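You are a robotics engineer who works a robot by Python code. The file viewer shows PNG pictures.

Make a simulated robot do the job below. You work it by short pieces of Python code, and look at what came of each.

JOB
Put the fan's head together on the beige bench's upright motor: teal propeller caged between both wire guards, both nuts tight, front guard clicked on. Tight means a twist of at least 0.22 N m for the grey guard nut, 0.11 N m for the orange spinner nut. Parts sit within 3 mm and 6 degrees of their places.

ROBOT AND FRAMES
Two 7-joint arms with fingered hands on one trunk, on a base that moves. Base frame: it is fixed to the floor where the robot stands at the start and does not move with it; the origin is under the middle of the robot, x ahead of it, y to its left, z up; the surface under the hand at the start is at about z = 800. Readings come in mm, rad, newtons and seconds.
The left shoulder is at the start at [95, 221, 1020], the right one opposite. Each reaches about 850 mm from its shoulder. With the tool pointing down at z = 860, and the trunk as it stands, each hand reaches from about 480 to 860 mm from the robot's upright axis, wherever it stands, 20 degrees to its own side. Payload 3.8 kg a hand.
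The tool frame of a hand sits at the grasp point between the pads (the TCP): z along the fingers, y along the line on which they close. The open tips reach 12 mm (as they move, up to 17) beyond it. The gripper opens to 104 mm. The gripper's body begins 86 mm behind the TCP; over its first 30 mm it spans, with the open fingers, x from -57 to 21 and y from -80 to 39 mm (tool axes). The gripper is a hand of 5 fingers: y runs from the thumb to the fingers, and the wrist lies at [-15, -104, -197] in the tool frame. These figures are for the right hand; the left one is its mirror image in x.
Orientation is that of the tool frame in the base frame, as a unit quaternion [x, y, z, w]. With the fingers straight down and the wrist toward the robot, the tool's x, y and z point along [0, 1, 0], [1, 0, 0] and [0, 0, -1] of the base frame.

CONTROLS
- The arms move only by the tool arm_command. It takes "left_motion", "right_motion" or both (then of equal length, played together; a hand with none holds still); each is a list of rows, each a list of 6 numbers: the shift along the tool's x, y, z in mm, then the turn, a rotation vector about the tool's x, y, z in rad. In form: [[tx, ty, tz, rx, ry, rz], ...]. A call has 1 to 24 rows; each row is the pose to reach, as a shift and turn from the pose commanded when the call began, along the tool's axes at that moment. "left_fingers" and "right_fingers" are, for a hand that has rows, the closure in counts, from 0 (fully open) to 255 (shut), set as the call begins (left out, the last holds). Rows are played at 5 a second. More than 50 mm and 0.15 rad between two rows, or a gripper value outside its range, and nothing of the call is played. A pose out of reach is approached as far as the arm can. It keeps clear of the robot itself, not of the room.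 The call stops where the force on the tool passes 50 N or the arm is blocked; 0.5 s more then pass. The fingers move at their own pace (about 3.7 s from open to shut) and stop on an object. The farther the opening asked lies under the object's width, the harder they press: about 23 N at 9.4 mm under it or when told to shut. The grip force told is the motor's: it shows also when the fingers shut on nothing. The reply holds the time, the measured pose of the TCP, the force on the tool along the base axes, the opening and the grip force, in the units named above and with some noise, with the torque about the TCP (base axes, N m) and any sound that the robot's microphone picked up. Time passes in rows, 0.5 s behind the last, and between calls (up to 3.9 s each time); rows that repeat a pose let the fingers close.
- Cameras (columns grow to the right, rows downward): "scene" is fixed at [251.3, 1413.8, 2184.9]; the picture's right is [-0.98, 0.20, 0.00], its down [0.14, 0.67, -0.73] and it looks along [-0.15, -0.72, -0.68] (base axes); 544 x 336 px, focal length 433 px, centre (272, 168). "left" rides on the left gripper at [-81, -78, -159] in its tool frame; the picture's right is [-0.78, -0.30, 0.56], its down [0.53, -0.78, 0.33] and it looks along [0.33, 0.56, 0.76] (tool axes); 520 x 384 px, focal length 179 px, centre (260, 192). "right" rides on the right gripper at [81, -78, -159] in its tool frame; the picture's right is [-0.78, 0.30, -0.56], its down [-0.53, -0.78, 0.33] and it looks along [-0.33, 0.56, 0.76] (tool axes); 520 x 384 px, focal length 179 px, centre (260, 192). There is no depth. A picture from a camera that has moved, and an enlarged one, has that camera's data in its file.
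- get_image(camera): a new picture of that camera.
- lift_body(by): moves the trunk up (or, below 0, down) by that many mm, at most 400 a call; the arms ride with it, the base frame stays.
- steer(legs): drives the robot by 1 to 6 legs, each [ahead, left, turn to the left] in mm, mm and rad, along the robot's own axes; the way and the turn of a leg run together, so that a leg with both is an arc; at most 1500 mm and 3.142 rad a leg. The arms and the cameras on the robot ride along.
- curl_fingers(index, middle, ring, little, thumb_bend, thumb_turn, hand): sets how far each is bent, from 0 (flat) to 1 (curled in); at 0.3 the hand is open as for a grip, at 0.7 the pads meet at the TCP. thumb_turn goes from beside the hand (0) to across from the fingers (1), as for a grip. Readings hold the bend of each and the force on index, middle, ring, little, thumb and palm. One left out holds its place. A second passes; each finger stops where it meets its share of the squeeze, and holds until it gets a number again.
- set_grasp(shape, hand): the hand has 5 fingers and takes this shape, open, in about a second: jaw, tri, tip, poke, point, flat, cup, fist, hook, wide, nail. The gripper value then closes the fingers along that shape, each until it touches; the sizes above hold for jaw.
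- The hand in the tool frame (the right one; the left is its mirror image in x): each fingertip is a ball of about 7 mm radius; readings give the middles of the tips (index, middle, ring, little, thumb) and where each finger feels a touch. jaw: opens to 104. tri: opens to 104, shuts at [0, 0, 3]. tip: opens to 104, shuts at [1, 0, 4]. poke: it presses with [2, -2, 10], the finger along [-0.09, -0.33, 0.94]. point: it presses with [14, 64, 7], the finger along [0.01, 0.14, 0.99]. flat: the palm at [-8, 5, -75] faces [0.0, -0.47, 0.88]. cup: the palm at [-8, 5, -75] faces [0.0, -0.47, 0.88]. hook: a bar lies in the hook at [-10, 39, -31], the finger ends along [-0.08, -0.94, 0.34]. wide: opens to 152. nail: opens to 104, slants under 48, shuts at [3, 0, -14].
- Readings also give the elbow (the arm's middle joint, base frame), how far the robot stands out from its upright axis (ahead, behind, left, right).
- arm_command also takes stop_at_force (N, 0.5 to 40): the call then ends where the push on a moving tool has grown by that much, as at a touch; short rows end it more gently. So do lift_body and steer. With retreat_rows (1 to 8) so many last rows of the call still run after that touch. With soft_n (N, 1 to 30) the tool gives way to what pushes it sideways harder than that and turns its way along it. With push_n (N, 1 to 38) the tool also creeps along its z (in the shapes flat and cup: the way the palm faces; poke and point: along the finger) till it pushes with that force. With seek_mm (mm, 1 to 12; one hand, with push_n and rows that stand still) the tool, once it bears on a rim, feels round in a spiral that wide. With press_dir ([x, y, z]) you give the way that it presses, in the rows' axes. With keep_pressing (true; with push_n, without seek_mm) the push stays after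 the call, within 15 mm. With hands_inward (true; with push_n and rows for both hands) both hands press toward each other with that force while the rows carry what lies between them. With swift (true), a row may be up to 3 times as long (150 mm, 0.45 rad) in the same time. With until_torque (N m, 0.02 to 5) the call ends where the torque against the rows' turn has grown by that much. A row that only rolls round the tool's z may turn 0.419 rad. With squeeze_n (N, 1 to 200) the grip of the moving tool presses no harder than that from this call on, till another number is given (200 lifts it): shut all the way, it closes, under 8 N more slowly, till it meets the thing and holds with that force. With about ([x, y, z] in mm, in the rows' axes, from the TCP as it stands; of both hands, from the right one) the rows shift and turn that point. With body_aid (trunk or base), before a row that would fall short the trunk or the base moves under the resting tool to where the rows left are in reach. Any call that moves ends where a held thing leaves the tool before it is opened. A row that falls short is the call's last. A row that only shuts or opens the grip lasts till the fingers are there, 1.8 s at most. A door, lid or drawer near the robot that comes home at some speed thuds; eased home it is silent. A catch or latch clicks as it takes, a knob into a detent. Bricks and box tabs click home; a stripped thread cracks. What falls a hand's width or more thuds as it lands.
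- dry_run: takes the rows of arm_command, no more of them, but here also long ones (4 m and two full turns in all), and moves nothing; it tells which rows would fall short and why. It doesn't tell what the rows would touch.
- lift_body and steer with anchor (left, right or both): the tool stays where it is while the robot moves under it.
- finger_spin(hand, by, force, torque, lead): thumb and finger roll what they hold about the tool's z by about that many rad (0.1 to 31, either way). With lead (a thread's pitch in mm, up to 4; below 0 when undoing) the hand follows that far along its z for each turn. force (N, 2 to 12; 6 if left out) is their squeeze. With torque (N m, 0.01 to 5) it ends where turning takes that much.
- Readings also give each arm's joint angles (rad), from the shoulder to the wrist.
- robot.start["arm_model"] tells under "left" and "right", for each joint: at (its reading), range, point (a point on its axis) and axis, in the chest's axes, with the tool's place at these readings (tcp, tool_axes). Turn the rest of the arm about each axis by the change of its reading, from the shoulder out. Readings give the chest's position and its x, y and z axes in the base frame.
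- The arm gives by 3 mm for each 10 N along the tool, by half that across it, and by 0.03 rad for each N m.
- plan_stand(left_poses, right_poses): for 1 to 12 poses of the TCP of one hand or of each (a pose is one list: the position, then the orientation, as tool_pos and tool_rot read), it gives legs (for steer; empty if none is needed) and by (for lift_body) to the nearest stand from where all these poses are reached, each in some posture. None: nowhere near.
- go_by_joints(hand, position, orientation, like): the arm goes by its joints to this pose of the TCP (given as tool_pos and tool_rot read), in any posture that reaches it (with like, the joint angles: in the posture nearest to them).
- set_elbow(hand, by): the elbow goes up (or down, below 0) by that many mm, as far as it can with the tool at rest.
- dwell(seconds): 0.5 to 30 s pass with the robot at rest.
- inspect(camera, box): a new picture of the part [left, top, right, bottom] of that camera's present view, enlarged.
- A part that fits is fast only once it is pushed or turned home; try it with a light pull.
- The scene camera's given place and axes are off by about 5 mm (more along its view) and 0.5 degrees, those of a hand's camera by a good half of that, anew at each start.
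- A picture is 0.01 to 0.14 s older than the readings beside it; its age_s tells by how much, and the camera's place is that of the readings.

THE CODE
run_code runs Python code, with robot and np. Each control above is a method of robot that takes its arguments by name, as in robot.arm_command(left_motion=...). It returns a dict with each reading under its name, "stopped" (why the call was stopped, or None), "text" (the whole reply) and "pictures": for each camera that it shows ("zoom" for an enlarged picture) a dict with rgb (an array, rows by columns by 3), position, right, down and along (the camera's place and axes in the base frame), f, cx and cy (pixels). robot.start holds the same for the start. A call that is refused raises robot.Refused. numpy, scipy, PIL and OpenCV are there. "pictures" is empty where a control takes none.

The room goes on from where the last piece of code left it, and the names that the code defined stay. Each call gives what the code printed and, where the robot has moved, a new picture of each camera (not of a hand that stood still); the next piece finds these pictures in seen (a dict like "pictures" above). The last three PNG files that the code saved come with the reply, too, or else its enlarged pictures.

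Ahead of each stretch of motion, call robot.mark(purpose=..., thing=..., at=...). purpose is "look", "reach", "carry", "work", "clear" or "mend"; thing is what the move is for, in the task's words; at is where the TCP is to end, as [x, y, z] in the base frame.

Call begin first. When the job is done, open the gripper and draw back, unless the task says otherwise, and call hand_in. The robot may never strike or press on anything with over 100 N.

Request:
begin()

```text
The code runs in /workdir/runs/start0.
t: 0.0
left_tool_pos: [564.6, 221.5, 1111.8]
left_tool_rot: [0.707, 0.707, 0.001, 0.0]
left_ft_force: [-0.1, -0.4, -0.5]
left_wrist_torque: [-0.03, 0.02, 0.02]
left_finger_gap: 103.9
left_gripper_force: 0.1
left_shape: jaw
left_bend: [0.3, 0.3, 0.3, 0.3, 0.3, 0.97]
left_finger forces: [0.1, 0.0, 0.0, 0.0, 0.0, 0.0]
left_fingertips: [[-5.9, 57.6, 3.4], [10.9, 59.3, 4.0], [27.8, 60.0, 0.2], [43.2, 57.8, -18.7], [0.0, -59.7, 1.9]]
left_joint angles: [1.913, 0.7, -0.698, 1.644, 1.107, -2.011, 0.635]
left_elbow: [326.3, 394.9, 1050.7]
right_tool_pos: [501.1, -214.7, 1067.1]
right_tool_rot: [0.707, 0.707, 0.0, 0.0]
right_ft_force: [0.0, -0.4, -0.1]
right_wrist_torque: [-0.02, 0.02, 0.01]
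right_finger_gap: 103.8
right_gripper_force: 0.2
right_shape: jaw
right_bend: [0.3, 0.3, 0.3, 0.3, 0.3, 0.97]
right_finger forces: [0.0, 0.1, 0.0, 0.1, 0.0, 0.0]
right_fingertips: [[5.9, 57.1, 3.8], [-11.5, 59.2, 3.6], [-27.6, 59.3, -0.1], [-42.6, 57.8, -19.3], [0.2, -59.1, 1.5]]
right_joint angles: [1.787, 0.874, -0.66, 1.991, 1.257, -2.011, 0.838]
right_elbow: [299.1, -431.8, 1026.4]
trunk travel left (down, up): [-115.0, 341.0]
robot x, y, heading: [-1.6, 2.2, -0.001]
stands out: [640.0, 317.0, 475.0, 513.0]
chest position: [57.1, 0.2, 1032.2]
chest axes: [[0.9542, 0.0, -0.2991], [0.0, 1.0, 0.0], [0.2991, 0.0, 0.9542]]
at 0 s; pictures: scene, right, left
```

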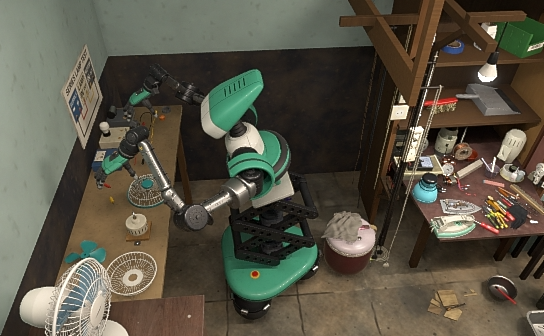

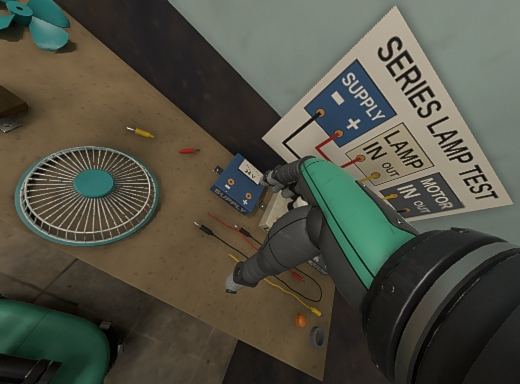

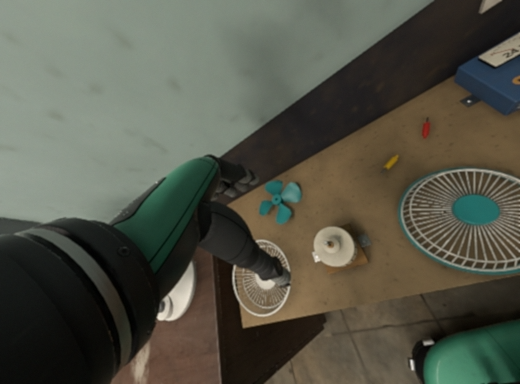

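```python
import os, json
print(robot.start.keys())
for k,v in robot.start['pictures'].items():
    print(k,{a:(b if a!='rgb' else b.shape) for a,b in v.items()})
print(robot.start['arm_model'])
r=robot.inspect(camera='scene',box=[50,160,190,310])
print(r['text'])
r=robot.inspect(camera='left',box=[220,160,390,330])
print(r['text'])
r=robot.inspect(camera='right',box=[270,290,350,360])
print(r['text'])
print({a:(b if a!='rgb' else b.shape) for a,b in r['pictures']['zoom'].items()})
```

```text
dict_keys(['stopped', 'text', 't', 'left_tool_pos', 'left_tool_rot', 'left_ft_force', 'left_wrist_torque', 'left_finger_gap', 'left_gripper_force', 'left_shape', 'left_bend', 'left_finger forces', 'left_fingertips', 'left_joint angles', 'left_elbow', 'right_tool_pos', 'right_tool_rot', 'right_ft_force', 'right_wrist_torque', 'right_finger_gap', 'right_gripper_force', 'right_shape', 'right_bend', 'right_finger forces', 'right_fingertips', 'right_joint angles', 'right_elbow', 'trunk travel left (down, up)', 'robot x, y, heading', 'stands out', 'chest position', 'chest axes', 'pictures', 'arm_model'])
scene {'position': array([ 251.3, 1413.8, 2184.9]), 'right': array([-0.979 ,  0.2039,  0.    ]), 'down': array([ 0.1387,  0.6658, -0.7331]), 'along': array([-0.1495, -0.7177, -0.6801]), 'f': 432.9, 'cx': 272.0, 'cy': 168.0, 'age_s': 0.08, 'rgb': (336, 544, 3)}
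right {'position': array([ 421.5, -132.7, 1225.1]), 'right': array([ 0.2949, -0.7767,  0.5565]), 'down': array([-0.7769, -0.534 , -0.3336]), 'along': array([ 0.5563, -0.3339, -0.7609]), 'f': 178.6, 'cx': 260.0, 'cy': 192.0, 'age_s': 0.033, 'rgb': (384, 520, 3)}
left {'position': array([ 486.5,  139.5, 1271.1]), 'right': array([-0.2951, -0.7763, -0.5569]), 'down': array([-0.7774,  0.534 , -0.3324]), 'along': array([ 0.5554,  0.3349, -0.7612]), 'f': 178.6, 'cx': 260.0, 'cy': 192.0, 'age_s': 0.02, 'rgb': (384, 520, 3)}
{'left': {'at': [1.91358, 0.70023, -0.69726, 1.64462, 1.10619, -2.0101, 0.63565], 'range': [[-1.15192, 2.96706], [-0.40143, 2.56563], [-2.56563, 2.56563], [0.03491, 2.51327], [-2.86234, 2.86234], [-2.00713, 2.00713], [-3.00197, 3.00197]], 'point': [[39.6, 152.1, 0.2], [39.6, 221.1, 0.2], [102.7, 277.6, 22.7], [253.7, 394.8, 100.8], [283.5, 356.3, 198.4], [301.0, 236.5, 385.7], [345.7, 236.5, 353.7]], 'axis': [[0.0, -1.0, 0.0], [-0.3365, 0.0, 0.9417], [-0.7201, -0.6445, -0.2573], [0.6813, -0.5862, -0.4385], [-0.0783, 0.5372, -0.8398], [-0.3454, -0.8049, -0.4826], [-0.8131, -0.0002, 0.5821]], 'slides': [False, False, False, False, False, False, False], 'tcp': [459.6, 221.5, 228.7], 'tool_axes': [[-0.0002, 1.0, -0.0001], [0.9542, 0.0003, 0.299], [0.299, 0.0, -0.9542]]}, 'right': {'at': [1.78722, 0.87424, -0.65904, 1.99212, 1.25646, -2.0101, 0.83723], 'range': [[-1.15192, 2.96706], [-0.40143, 2.56563], [-2.56563, 2.56563], [0.03491, 2.51327], [-2.86234, 2.86234], [-2.00713, 2.00713], [-3.00197, 3.00197]], 'point': [[39.6, -152.1, 0.2], [39.6, -221.1, 0.2], [94.5, -288.3, 12.3], [231.1, -433.5, 66.3], [252.2, -378.9, 158.3], [253.8, -228.9, 323.4], [298.6, -228.9, 291.4]], 'axis': [[0.0, -1.0, 0.0], [0.2151, 0.0, -0.9766], [0.6266, -0.767, 0.138], [-0.7239, -0.5073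, 0.4676], [0.0071, 0.6722, 0.7403], [0.4322, -0.6697, 0.6039], [0.8131, -0.0001, -0.5821]], 'slides': [False, False, False, False, False, False, False], 'tcp': [412.5, -214.0, 166.4], 'tool_axes': [[0.0002, 1.0, 0.0], [0.9542, -0.0002, 0.2991], [0.2991, 0.0, -0.9542]]}}
2.24 times; it has an f, cx and cy of its own
2.26 times; it has an f, cx and cy of its own
5.48 times; it has an f, cx and cy of its own
{'position': array([ 421.5, -132.7, 1225.1]), 'right': array([ 0.2949, -0.7767,  0.5565]), 'down': array([-0.7769, -0.534 , -0.3336]), 'along': array([ 0.5563, -0.3339, -0.7609]), 'f': 979.5, 'cx': -14.3, 'cy': -537.6, 'age_s': 0.033, 'rgb': (384, 520, 3)}
at 0 s; pictures: 002_zoom.png, 003_zoom.png, 004_zoom.png
```

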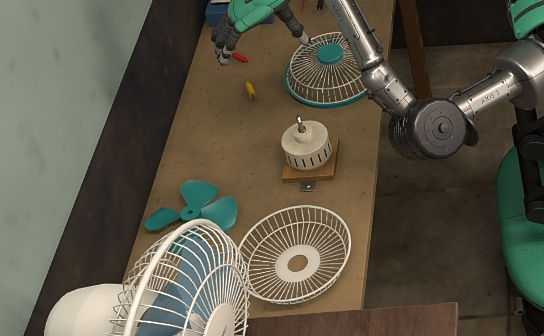

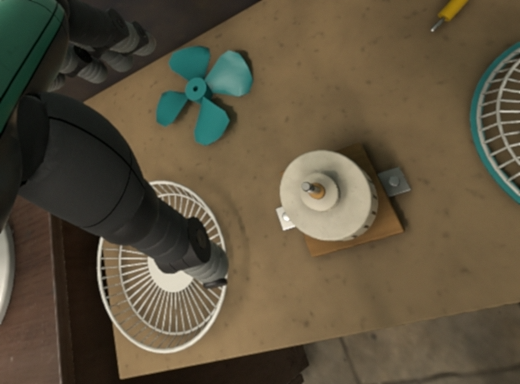

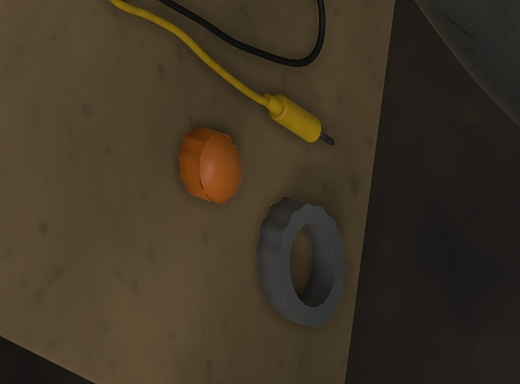

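```python
from PIL import Image, ImageDraw
from scipy.spatial.transform import Rotation as Rot
import cv2
def ray(p,u,v):
    d=p['along']+p['right']*(u-p['cx'])/p['f']+p['down']*(v-p['cy'])/p['f']
    return np.array(p['position'],float),d/np.linalg.norm(d)
def onz(p,u,v,z):
    o,d=ray(p,u,v); return o+d*(z-o[2])/d[2]
def proj(p,X):
    d=np.array(X,float)-p['position']
    return np.stack([p['cx']+p['f']*(d@p['right'])/(d@p['along']),p['cy']+p['f']*(d@p['down'])/(d@p['along'])],-1)
def tri(*obs):
    A=np.zeros((3,3));b=np.zeros(3);rs=[]
    for p,u,v in obs:
        o,d=ray(p,u,v);M=np.eye(3)-np.outer(d,d);A+=M;b+=M@o;rs.append((o,M))
    X=np.linalg.solve(A,b)
    return X,[round(float(np.linalg.norm(M@(X-o))),1) for o,M in rs]
def zoom(cam,box):
    return robot.inspect(camera=cam,box=[int(x) for x in box])['pictures']['zoom']
def save(p,name,s=2):
    im=Image.fromarray(np.asarray(p['rgb']).astype(np.uint8)); im=im.resize((im.width*s,im.height*s),Image.LANCZOS); im.save(name)
np.set_printoptions(precision=2,suppress=True)
Z={}
Z['sm']=zoom('scene',[110,205,170,250]); save(Z['sm'],'a.png')
Z['lm']=zoom('left',[300,215,380,275]); save(Z['lm'],'b.png')
Z['lp']=zoom('left',[245,172,320,230]); save(Z['lp'],'c.png')
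```

```text
at 0 s; pictures: a.png, b.png, c.png
```

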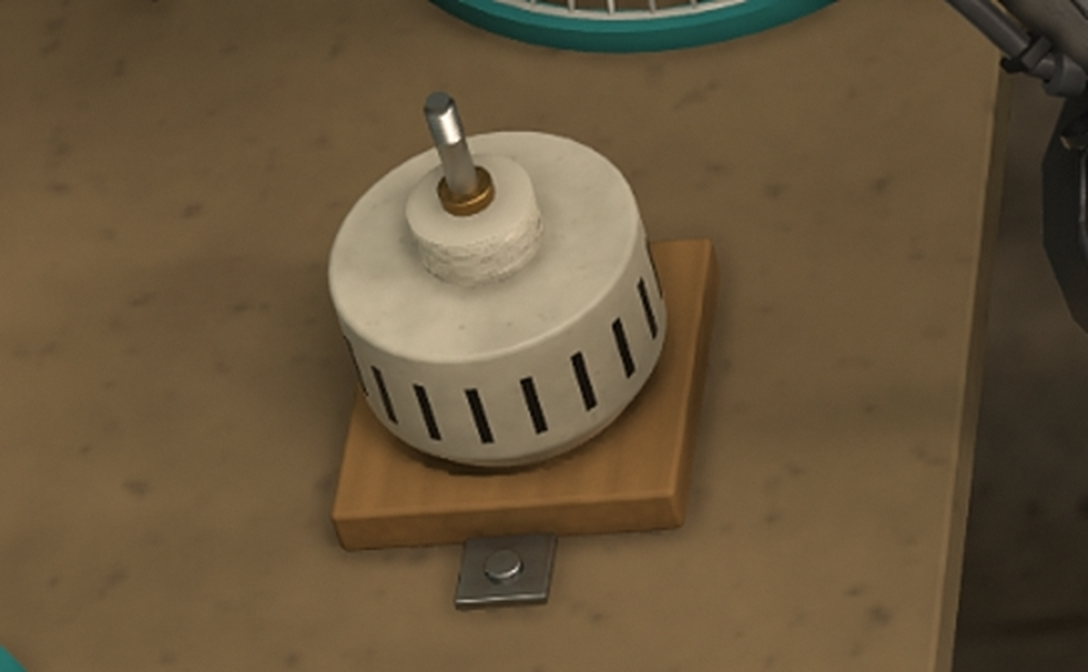

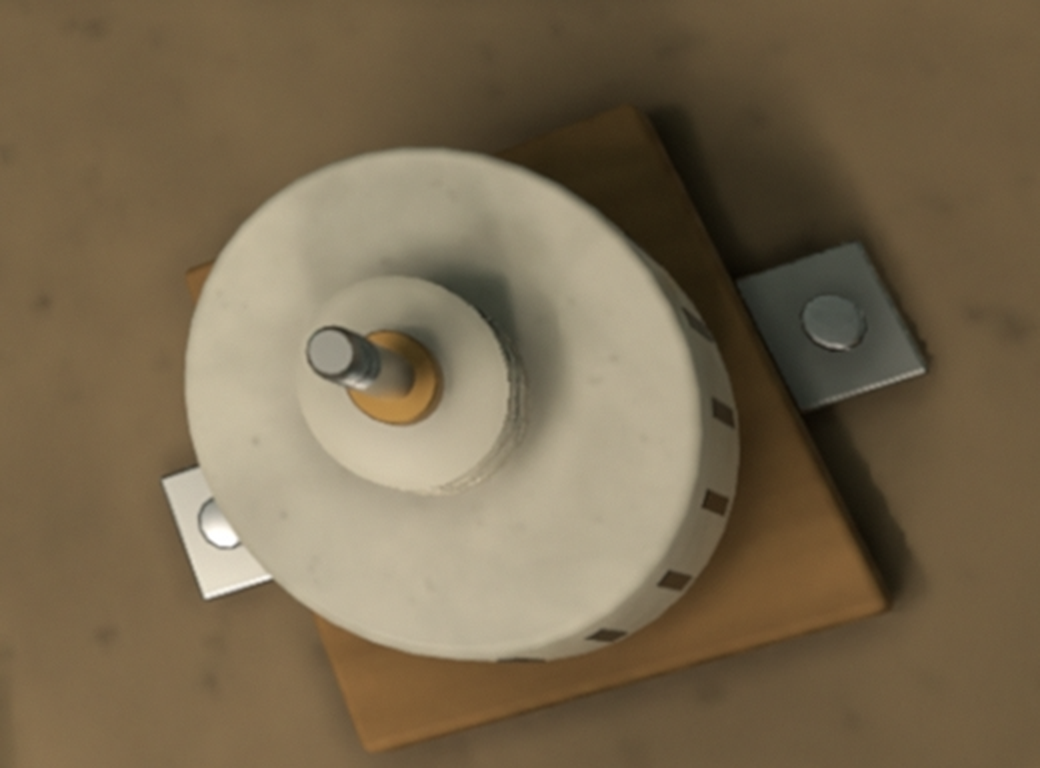

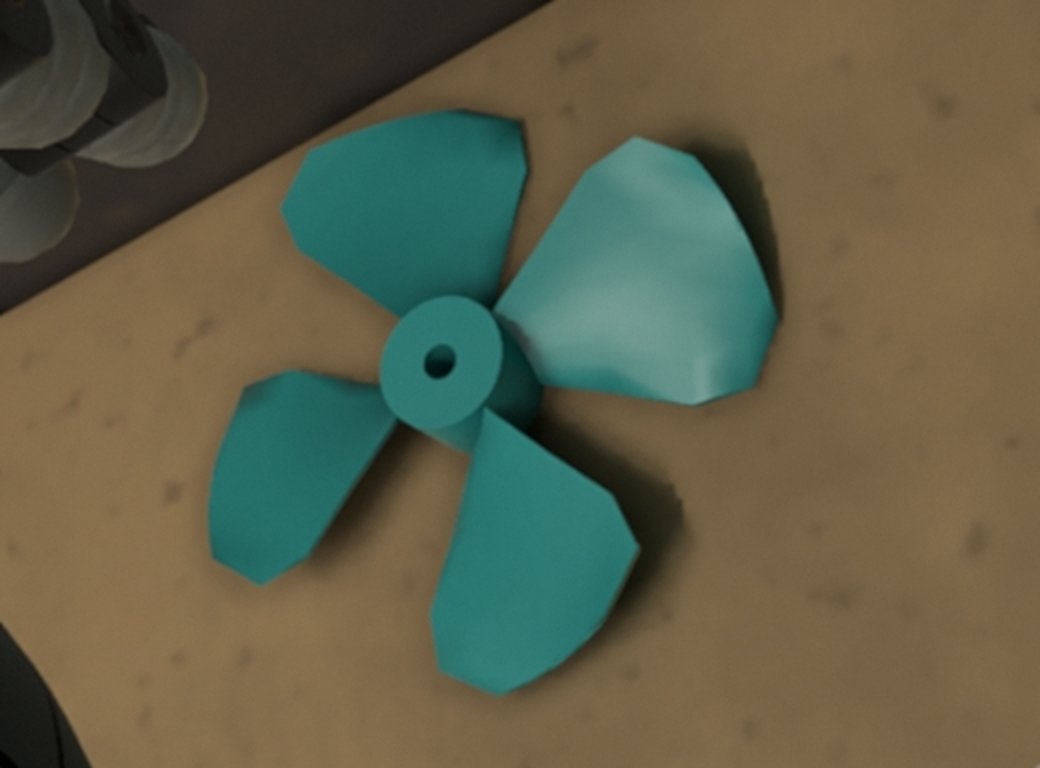

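```python
Z['sr']=zoom('scene',[95,245,175,300]); save(Z['sr'],'a.png')
Z['rf']=zoom('right',[5,135,170,255]); save(Z['rf'],'b.png')
Z['lf']=zoom('left',[385,160,520,280]); save(Z['lf'],'c.png')
```

```text
at 0 s; pictures: a.png, b.png, c.png
```

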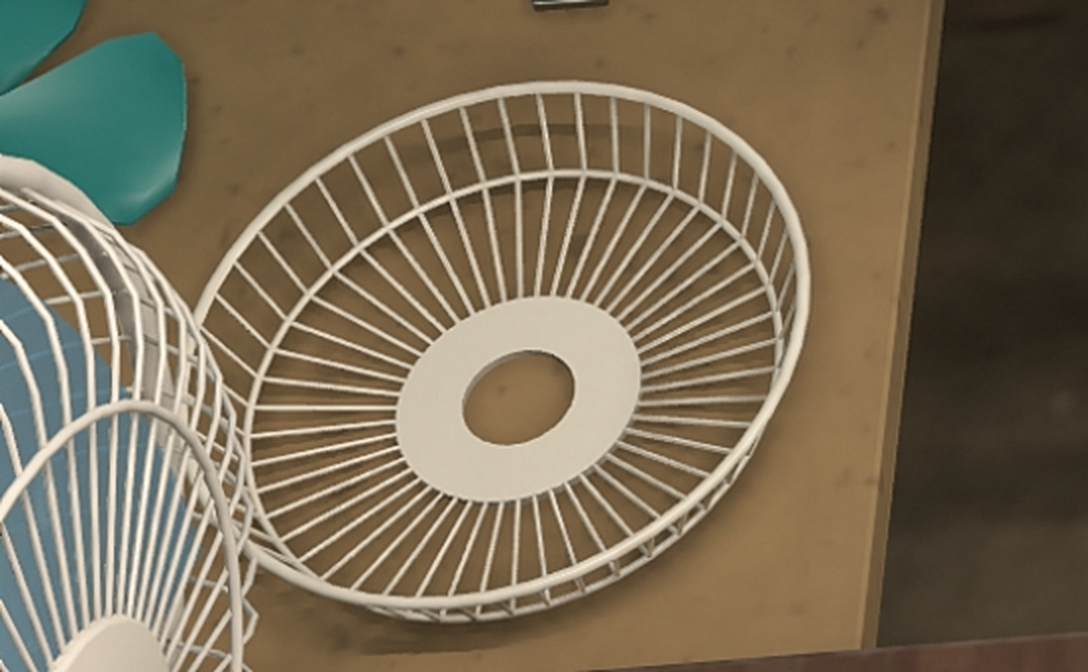

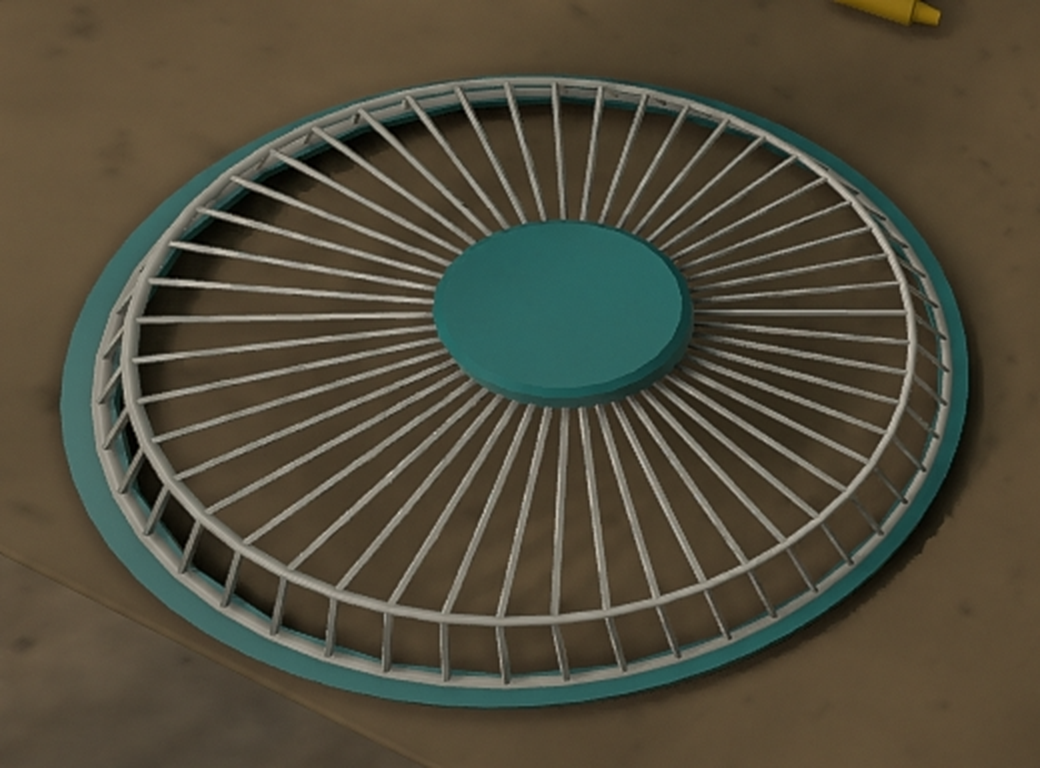

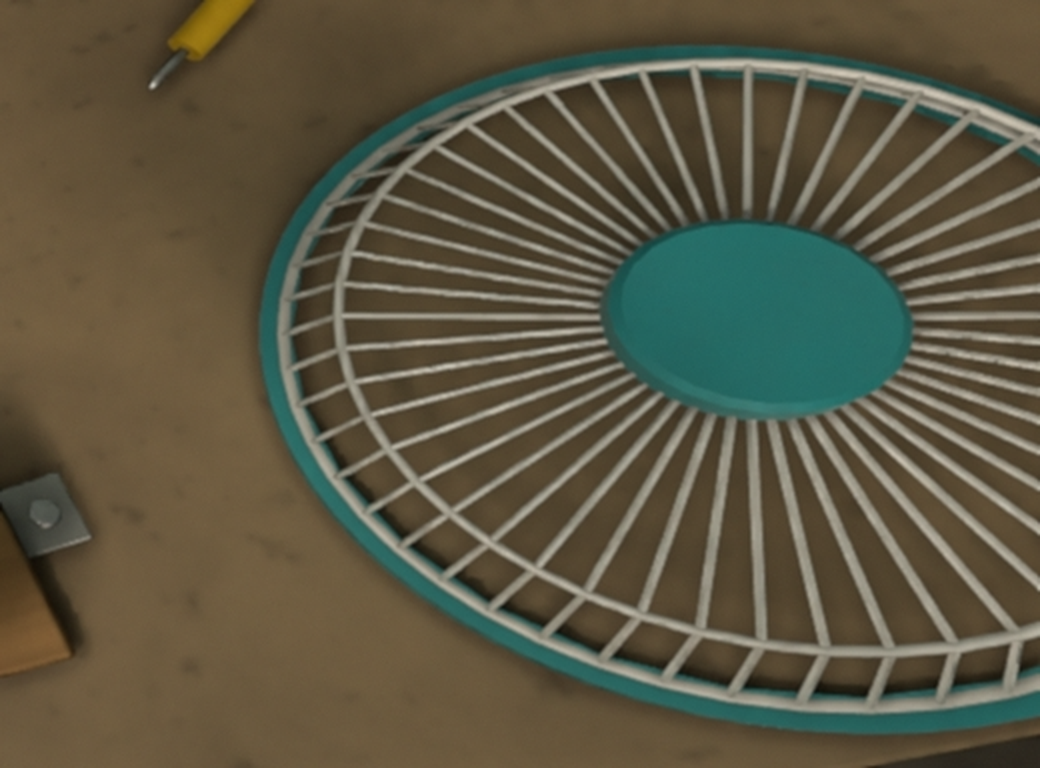

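```python
Z['sn']=zoom('scene',[135,95,191,130]); save(Z['sn'],'a.png')
Z['sp']=zoom('scene',[58,232,114,270]); save(Z['sp'],'b.png')
Z['lr']=zoom('left',[215,232,330,322]); save(Z['lr'],'c.png')
```

```text
at 0 s; pictures: a.png, b.png, c.png
```

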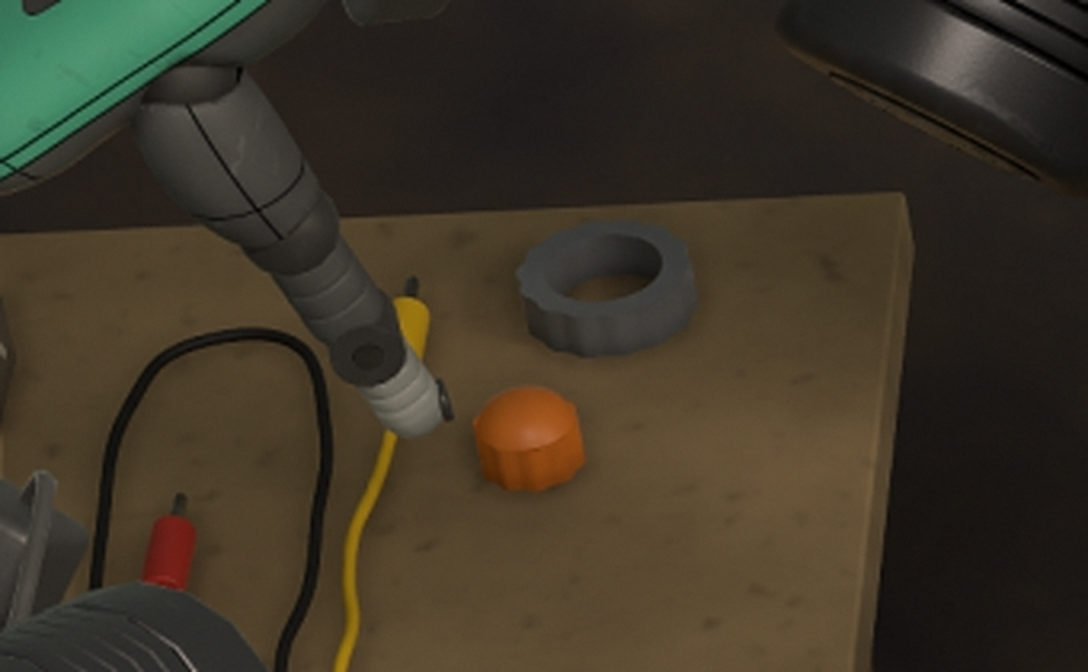

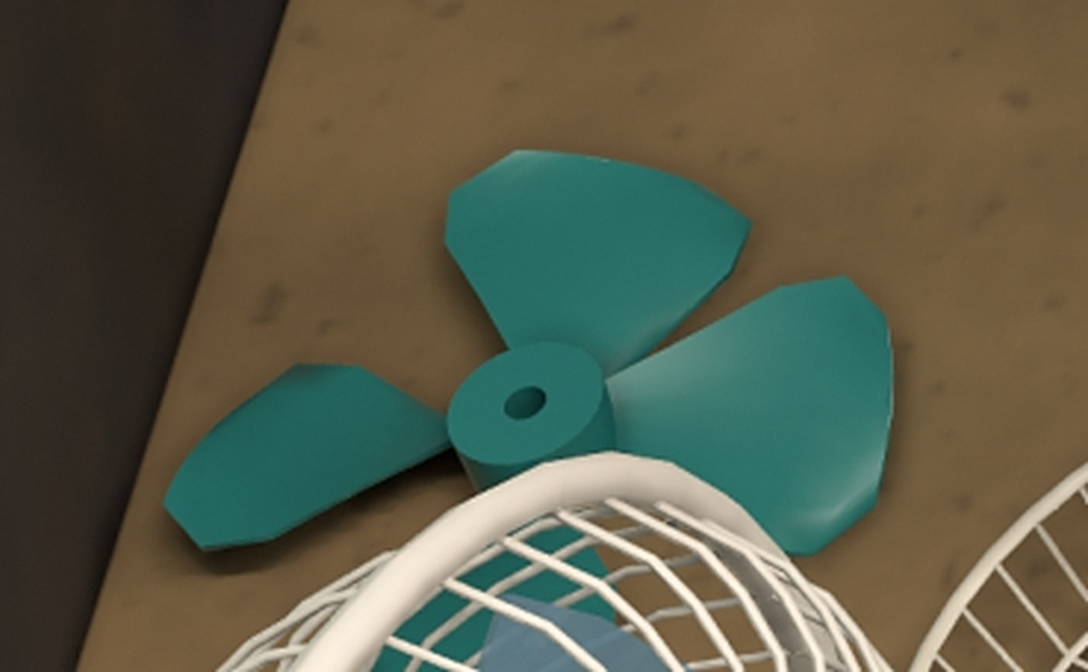

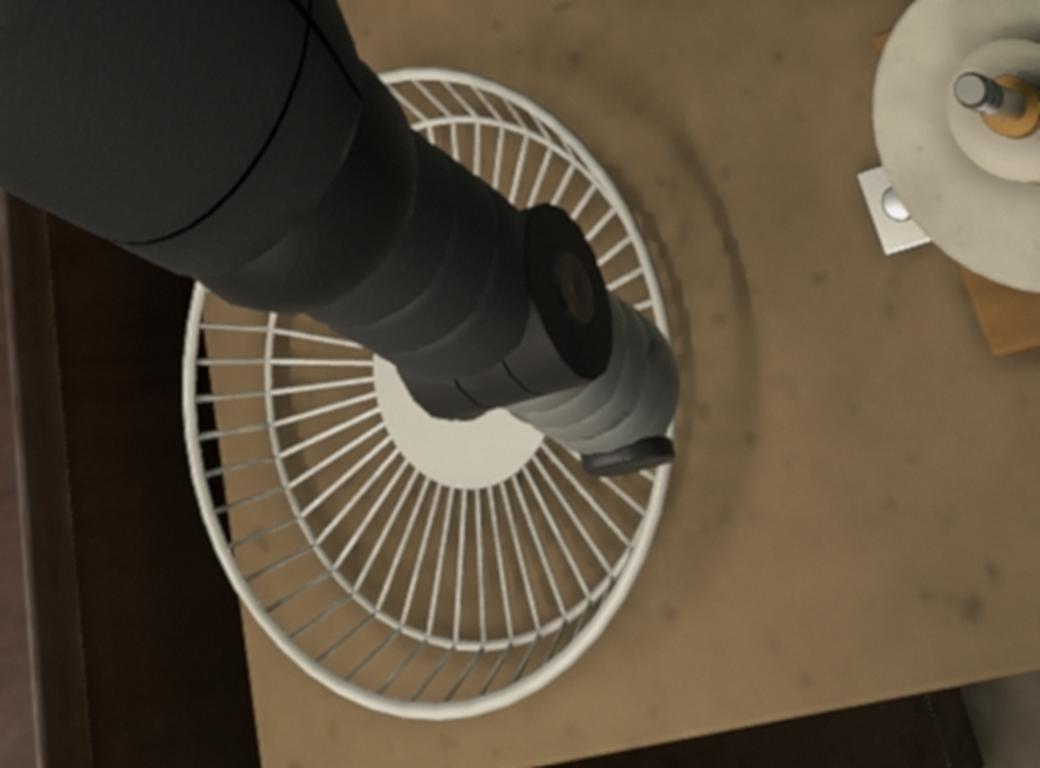

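```python
Z['sf']=zoom('scene',[115,168,180,212]); save(Z['sf'],'a.png')
Z['rn']=zoom('right',[280,302,340,354]); save(Z['rn'],'b.png')
Z['rp']=zoom('right',[0,0,180,135]); save(Z['rp'],'c.png')
```

```text
at 0 s; pictures: a.png, b.png, c.png
```

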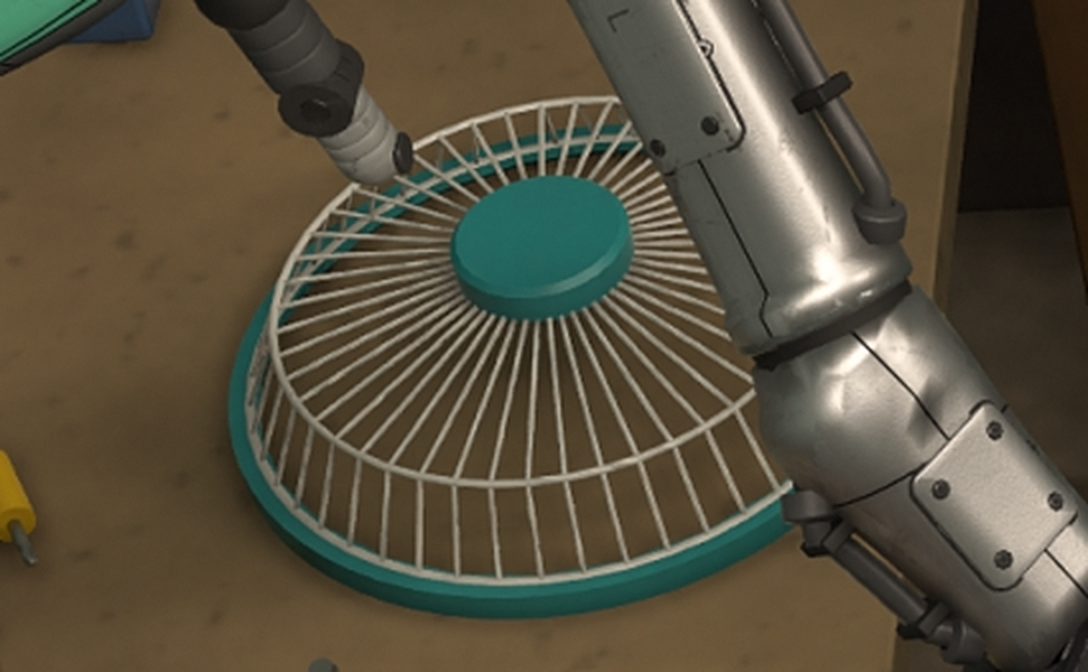

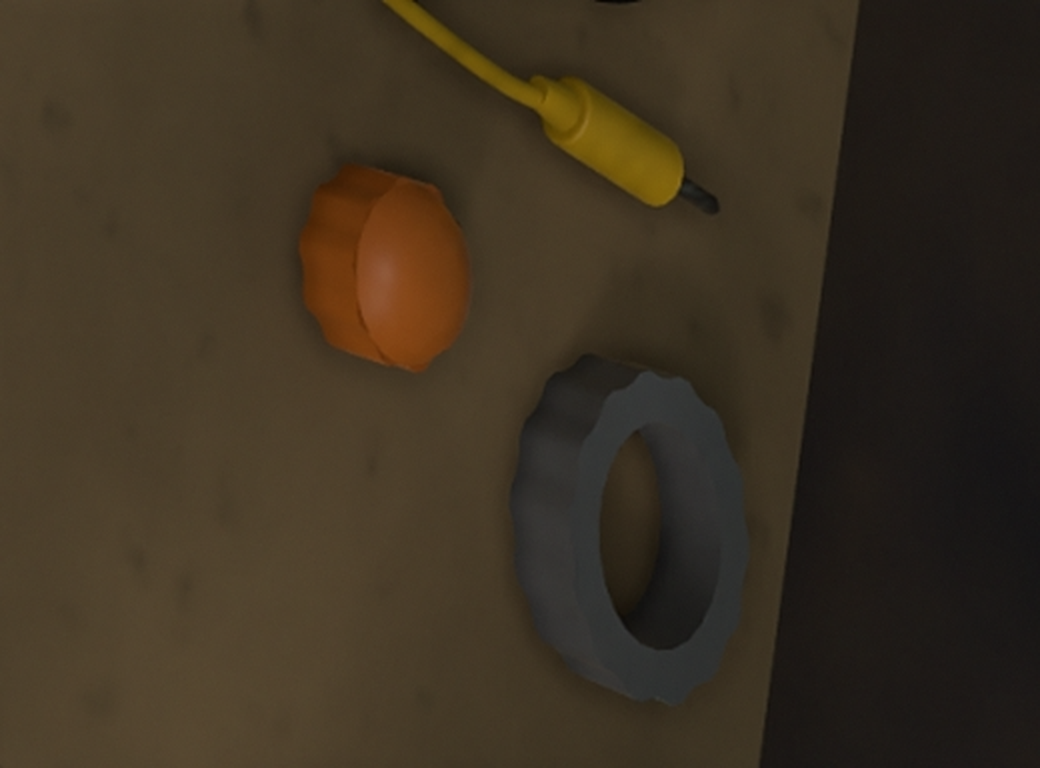

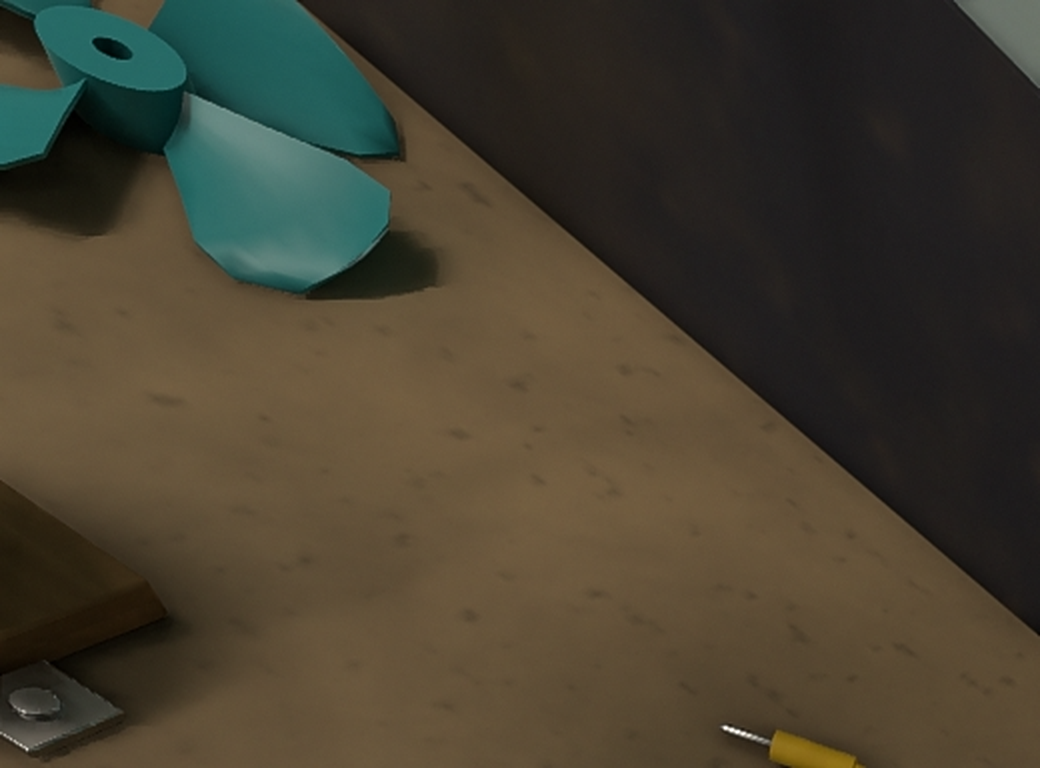

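```python
from scipy.optimize import least_squares
pts={
'shaft':[('sm',439,101),('lm',329,352)],
'prop':[('sp',524,402),('lp',439,361),('rp',112,48)],
'boss':[('sf',541,231),('rf',558,303),('lf',762,311)],
'ytip':[('sf',33,563),('lf',153,87),('rp',724,728)],
'boltR':[('lm',833,322),('rp',36,700)],
'brL1':[('sm',456,602),('lm',163,479)],
'brL2':[('sm',548,598),('lm',206,598)],
'brR1':[('lm',860,243),('rp',122,712)],
'brR2':[('lm',925,370),('rp',31,750)],
'bd++':[('sm',333,519),('lm',187,271)],
'bd-+':[('sm',680,497),('lm',368,751)],
'bd--':[('sm',711,240),('lm',884,607)],
'bd+-':[('lm',630,103),('rp',146,582)],
'gnut':[('sn',604,268),('rn',660,538)],
'onut':[('sn',526,418),('rn',413,272)],
'plug':[('sn',412,280),('rn',716,208)],
'bl1':[('sp',751,224),('lp',695,405),('rp',304,292)],
'bl2':[('sp',517,150),('lp',695,156),('rp',389,229)],
'collar':[('sm',465,187),('lm',392,376)],
}
for k,v in pts.items():
    print(k,*tri(*[(Z[c],u/2,w/2) for c,u,w in v]))
```

```text
shaft [557.92 207.5  914.99] [5.2, 5.2]
prop [753.03 299.71 820.29] [4.8, 6.3, 3.4]
boss [516.49 -12.59 854.  ] [6.9, 3.2, 7.9]
ytip [665.89  39.08 802.97] [6.6, 6.0, 2.5]
boltR [551.15 149.82 812.59] [2.9, 2.9]
brL1 [577.37 272.89 791.55] [4.5, 4.5]
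brL2 [554.06 275.63 790.14] [4.8, 4.8]
brR1 [560.96 139.09 809.62] [3.0, 3.0]
brR2 [539.17 142.   808.94] [2.9, 2.9]
bd++ [608.11 246.81 802.75] [5.0, 5.0]
bd-+ [517.96 257.24 800.15] [5.1, 5.1]
bd-- [508.86 167.3  799.54] [4.3, 4.3]
bd+- [595.52 157.75 821.61] [3.4, 3.4]
gnut [ 429.9  -724.82  738.43] [1.9, 1.9]
onut [ 452.93 -608.31  769.63] [4.5, 4.5]
plug [ 489.72 -728.33  741.28] [5.3, 5.3]
bl1 [723.3  243.65 796.74] [10.1, 8.1, 10.8]
bl2 [763.01 225.76 817.15] [4.9, 6.4, 2.8]
collar [558.33 207.11 880.28] [4.9, 4.9]
at 0 s; pictures: none, as the robot has not moved
```

```python
camof=lambda c:{'s':0,'l':1,'r':2}[c[0]]
def corr(p,x):
    # x: 3 translation (camera axes), 3 rotvec (camera axes)
    A=np.array([p['right'],p['down'],p['along']]).T
    u,s,vt=np.linalg.svd(A);A=u@vt
    q=dict(p);q['position']=p['position']+A@x[:3]
    B=A@Rot.from_rotvec(x[3:6]).as_matrix()
    q['right'],q['down'],q['along']=B.T
    return q
names=[k for k in pts if k not in('bl1',)]
pts['bl1']=[('sp',751,224),('lp',695,405)]; names.append('bl1')
X0=np.concatenate([np.zeros(18)]+[tri(*[(Z[c],u/2,w/2) for c,u,w in pts[k]])[0] for k in names])
def res(x):
    r=[]
    for i,(sp,sr) in enumerate([(4,.006),(2,.0035),(2,.0035)]):
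        s=np.array([sp,sp,sp*2,sr,sr,sr]); r+=list(x[6*i:6*i+6]/s)
    P={k:x[18+3*j:21+3*j] for j,k in enumerate(names)}
    for k in names:
        for c,u,w in pts[k]:
            q=corr(Z[c],x[6*camof(c):6*camof(c)+6]); r+=list((proj(q,P[k])-[u/2,w/2])/(4 if k in('onut','boss') else 1.2))
    for a,b in[('bd++','bd-+'),('bd-+','bd--'),('bd--','bd+-'),('brL1','brL2'),('brL1','brR1'),('brR1','brR2')]:
        r.append((P[a][2]-P[b][2])/.5)
    r.append((P['plug'][2]-P['ytip'][2])/2)
    return np.array(r)
s=least_squares(res,X0,x_scale='jac')
print(s.cost); C0=s.x[:18].reshape(3,6); print(C0[:,:3],np.degrees(C0[:,3:]))
for j,k in enumerate(names): print(k,s.x[18+3*j:21+3*j])
print(np.round(res(s.x),1))
```

```text
10.419041812478815
[[-3.59  1.52  1.31]
 [-1.28  1.96 -1.82]
 [ 1.58  0.66  3.83]] [[ 0.27 -0.19 -0.24]
 [-0.14 -0.17 -0.02]
 [ 0.05  0.06  0.13]]
shaft [559.22 209.05 923.62]
prop [755.94 299.14 821.15]
boss [519.13 -14.1  857.33]
ytip [669.21  37.43 803.49]
boltR [553.38 152.2  803.61]
brL1 [578.05 274.07 800.64]
brL2 [554.9  276.69 800.52]
brR1 [563.44 141.29 800.59]
brR2 [541.11 144.09 800.5 ]
bd++ [608.73 248.35 811.73]
bd-+ [519.36 258.36 811.69]
bd-- [510.29 169.94 811.91]
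bd+- [599.08 160.63 812.07]
gnut [ 432.   -631.73  813.45]
onut [ 455.6  -560.97  814.08]
plug [ 487.37 -651.93  803.31]
bl2 [766.49 225.05 817.66]
collar [559.42 208.78 889.51]
bl1 [715.86 251.78 812.59]
[-0.9  0.4  0.2  0.8 -0.6 -0.7 -0.6  1.  -0.5 -0.7 -0.8 -0.1  0.8  0.3
  1.   0.2  0.3  0.7 -0.4 -0.   0.1  0.2  0.7  0.2 -0.4 -0.4  0.3 -0.1
  0.  -0.5  0.4 -0.1 -0.3  0.7 -0.1  0.  -0.1 -0.3 -0.3  0.4 -0.1 -0.5
 -0.4  0.6  0.6  0.5  0.1 -0.5 -0.4 -0.3 -0.1  0.3 -0.1 -0.1 -0.1  0.3
  0.1 -0.5 -0.5  0.2 -0.1  0.1  0.1  0.  -1.4 -0.6  0.   0.9  0.4  0.2
 -0.  -0.2 -0.2  0.7  0.8 -0.1  0.  -0.  -0.  -0.  -0.3  0.1 -0.   0.2
  0.3 -0.2 -0.1 -0.2  0.6  0.4  0.2 -0.2  0.7 -1.   0.1 -0.  -0.  -0.1
 -0.5 -0.2  0.2  0.5  0.1 -0.4 -0.3  0.2  0.1  0.2 -0.1]
at 0 s; pictures: none, as the robot has not moved
```

```python
ZC={k:corr(v,C0[camof(k)]) for k,v in Z.items()}
def circ(c,r,n=200,nrm=None):
    t=np.linspace(0,2*np.pi,n); P=np.stack([r*np.cos(t),r*np.sin(t),0*t],1)
    if nrm is not None:
        nrm=np.array(nrm,float)/np.linalg.norm(nrm); ax=np.cross([0,0,1],nrm); 
        if np.linalg.norm(ax)>1e-9: P=Rot.from_rotvec(ax/np.linalg.norm(ax)*np.arccos(nrm[2])).apply(P)
    return np.array(c)+P
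def fitc(obs,x0,fix=None,s=2):
    # obs: list of (pic,[(u,v)..]); params cx,cy,z,r
    fix=fix or {}
    def f(x):
        r=[]
        for p,uv in obs:
            for u,v in uv:
                X=onz(p,u/s,v/s,x[2]); r.append(np.hypot(X[0]-x[0],X[1]-x[1])-x[3])
        for i,val in fix.items(): r.append(100*(x[i]-val))
        return np.array(r)
    o=least_squares(f,x0); return o.x,round(float(np.sqrt(np.mean(o.fun**2))),2)
print('rear rim',fitc([(ZC['sr'],[(560,87),(700,117),(803,270),(770,420),(650,535),(440,604),(300,578),(205,305),(350,148)]),(ZC['lr'],[(430,75),(560,135),(645,260),(655,500),(570,650),(440,711),(300,662),(215,530),(189,380)])],[560,430,840,110]))
print('rear mid',fitc([(ZC['sr'],[(570,173),(700,205),(775,310),(253,400),(330,275),(450,196),(460,617)]),(ZC['lr'],[(460,120),(550,147),(268,380),(300,520),(400,630),(480,647),(560,623)])],[560,430,810,100]))
print('rear plate',fitc([(ZC['sr'],[(545,296),(641,375),(595,465),(490,502),(396,420),(445,333)]),(ZC['lr'],[(374,380),(400,452),(470,489),(530,458)])],[560,430,801,40]))
print('rear hole',fitc([(ZC['sr'],[(530,350),(575,387),(550,430),(505,445),(462,408),(487,365)])],[560,430,801,20],{2:801}))
print('motor top',fitc([(ZC['sm'],[(520,132),(636,210),(580,315),(450,360),(331,270),(385,177)]),(ZC['lm'],[(420,149),(600,215),(697,420),(640,580),(480,652),(270,575),(186,370),(250,215)])],[560,210,870,40]))
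print('neck top',fitc([(ZC['sm'],[(490,154),(535,195),(510,232),(460,246),(407,208),(425,175)]),(ZC['lm'],[(400,277),(480,315),(507,390),(480,463),(420,490),(335,460),(299,385)])],[560,210,885,18]))
print('collar',fitc([(ZC['lm'],[(390,331),(435,380),(395,422),(350,390)])],[560,210,885,18],{2:889.5}))
print('shaft',fitc([(ZC['lm'],[(330,326),(307,352),(330,379),(356,352)])],[560,210,885,4],{2:923}))
print('hub',fitc([(ZC['sp'],[(545,341),(603,385),(570,445),(500,465),(448,420),(480,363)]),(ZC['lp'],[(452,296),(502,350),(478,410),(432,429),(381,372),(402,319)])],[756,299,821,16]))
print('hubhole',fitc([(ZC['lp'],[(441,344),(455,360),(437,379),(424,363)])],[756,299,821,4],{2:821}))
print('boss top',fitc([(ZC['sf'],[(560,176),(622,215),(590,265),(520,286),(456,245),(490,195)]),(ZC['rf'],[(560,222),(682,305),(640,365),(555,388),(434,305),(480,243)]),(ZC['lf'],[(750,223),(904,320),(860,385),(785,402),(670,372),(622,300)])],[519,-14,857,30]))
print('front mid',fitc([(ZC['sf'],[(580,101),(440,135),(310,235),(274,340),(340,443),(500,485),(680,438)]),(ZC['rf'],[(130,350),(200,520),(390,612),(560,620),(750,567),(880,450),(911,330),(830,175)]),(ZC['lf'],[(339,310),(390,450),(540,572),(760,645),(950,648),(405,170)])],[519,-14,840,100]))
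print('front wire rim',fitc([(ZC['sf'],[(253,430),(320,528),(500,581),(700,538)]),(ZC['rf'],[(98,400),(180,570),(330,658),(510,683),(730,640),(910,500),(948,370)]),(ZC['lf'],[(284,330),(340,480),(490,612),(730,697),(940,705)])],[519,-14,810,110]))
print('front teal outer',fitc([(ZC['rf'],[(61,400),(130,570),(300,675),(510,708),(750,655),(920,520),(968,370),(900,205),(200,175)]),(ZC['lf'],[(260,330),(320,490),(480,632),(730,722),(940,732),(340,160),(700,45)]),(ZC['sf'],[(500,597),(700,555),(320,545),(232,400)])],[519,-14,810,115]))
print('gnut outer',fitc([(ZC['sn'],[(615,222),(690,260),(660,300),(590,316),(520,278),(550,238)]),(ZC['rn'],[(655,373),(730,450),(747,550),(720,665),(670,702),(595,640),(574,530),(595,425)])],[432,-631,813,26]))
print('gnut inner',fitc([(ZC['sn'],[(610,234),(663,263),(600,302),(547,273)]),(ZC['rn'],[(655,422),(721,540),(668,650),(599,530)])],[432,-631,813,18]))
print('onut top',fitc([(ZC['sn'],[(476,425),(520,449),(560,441),(578,415)]),(ZC['rn'],[(400,178),(357,260),(380,345),(420,370),(470,280),(440,190)])],[455,-561,813,15]))
print('onut bot',fitc([(ZC['sn'],[(484,475),(525,491),(565,482),(584,458)]),(ZC['rn'],[(350,166),(301,245),(326,335),(375,360)])],[455,-561,800,15]))
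print('gnut bot',fitc([(ZC['sn'],[(530,330),(595,356),(660,344),(697,305)]),(ZC['rn'],[(585,354),(525,425),(511,505),(530,615),(580,675)])],[432,-631,800,26]))
P0={k:corr(v,C0[camof(k)]) for k,v in robot.start['pictures'].items()}
for n,c,u,v in [('front-left corner','left',243,328),('back-left corner','left',227,206),('back edge','left',440,82),('front edge','left',500,281),('front right','right',323,381),('back','right',250,145)]:
    print(n,onz(P0[c],u,v,798))
```

```text
rear rim (array([576.99, 424.99, 834.66,  90.26]), 0.63)
rear mid (array([577.18, 424.9 , 807.21,  77.95]), 0.39)
rear plate (array([577.56, 424.62, 801.25,  36.29]), 0.24)
rear hole (array([578.04, 424.26, 801.  ,  16.67]), 0.03)
motor top (array([559.4 , 209.1 , 866.97,  39.56]), 0.22)
neck top (array([559.06, 208.95, 884.39,  16.19]), 0.34)
collar (array([559.51, 209.01, 889.5 ,   6.73]), 0.1)
shaft (array([559.23, 208.91, 923.  ,   3.59]), 0.12)
hub (array([755.72, 298.79, 820.6 ,  16.27]), 0.43)
hubhole (array([755.48, 299.  , 821.  ,   4.18]), 0.06)
boss top (array([520.19, -14.57, 855.94,  22.91]), 0.57)
front mid (array([520.15, -14.81, 833.33,  78.19]), 0.46)
front wire rim (array([520.31, -15.02, 806.41,  90.25]), 0.26)
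front teal outer (array([520.37, -15.16, 806.71,  96.31]), 0.63)
gnut outer (array([ 432.48, -636.99,  809.57,   23.84]), 0.31)
gnut inner (array([ 432.24, -633.59,  812.13,   16.62]), 0.35)
onut top (array([ 455.81, -565.51,  810.15,   14.18]), 0.58)
onut bot (array([ 455.71, -565.62,  796.68,   14.72]), 0.44)
gnut bot (array([ 432.33, -633.25,  798.68,   24.29]), 0.32)
front-left corner [478.96 545.72 798.  ]
back-left corner [864.73 504.68 798.  ]
back edge [ 797.27 -185.89  798.  ]
front edge [419.85  16.87 798.  ]
front right [ 348.74 -677.53  798.  ]
back [ 874.09 -226.61  798.  ]
at 0 s; pictures: none, as the robot has not moved
```

```python
Z['sh']=zoom('scene',[80,125,170,195]); save(Z['sh'],'a.png')
Z['ss']=zoom('scene',[122,208,150,228]); save(Z['ss'],'b.png')
Z['sw']=zoom('scene',[0,150,300,336]); save(Z['sw'],'c.png')
print(Z['ss']['f']/432.9)
help(robot.dry_run)
print([a for a in dir(robot) if not a.startswith('_')])
```

```text
15.999768999769001
Help on function call in module __main__:

call(**given)

['Refused', 'start']
at 0 s; pictures: a.png, b.png, c.png
```

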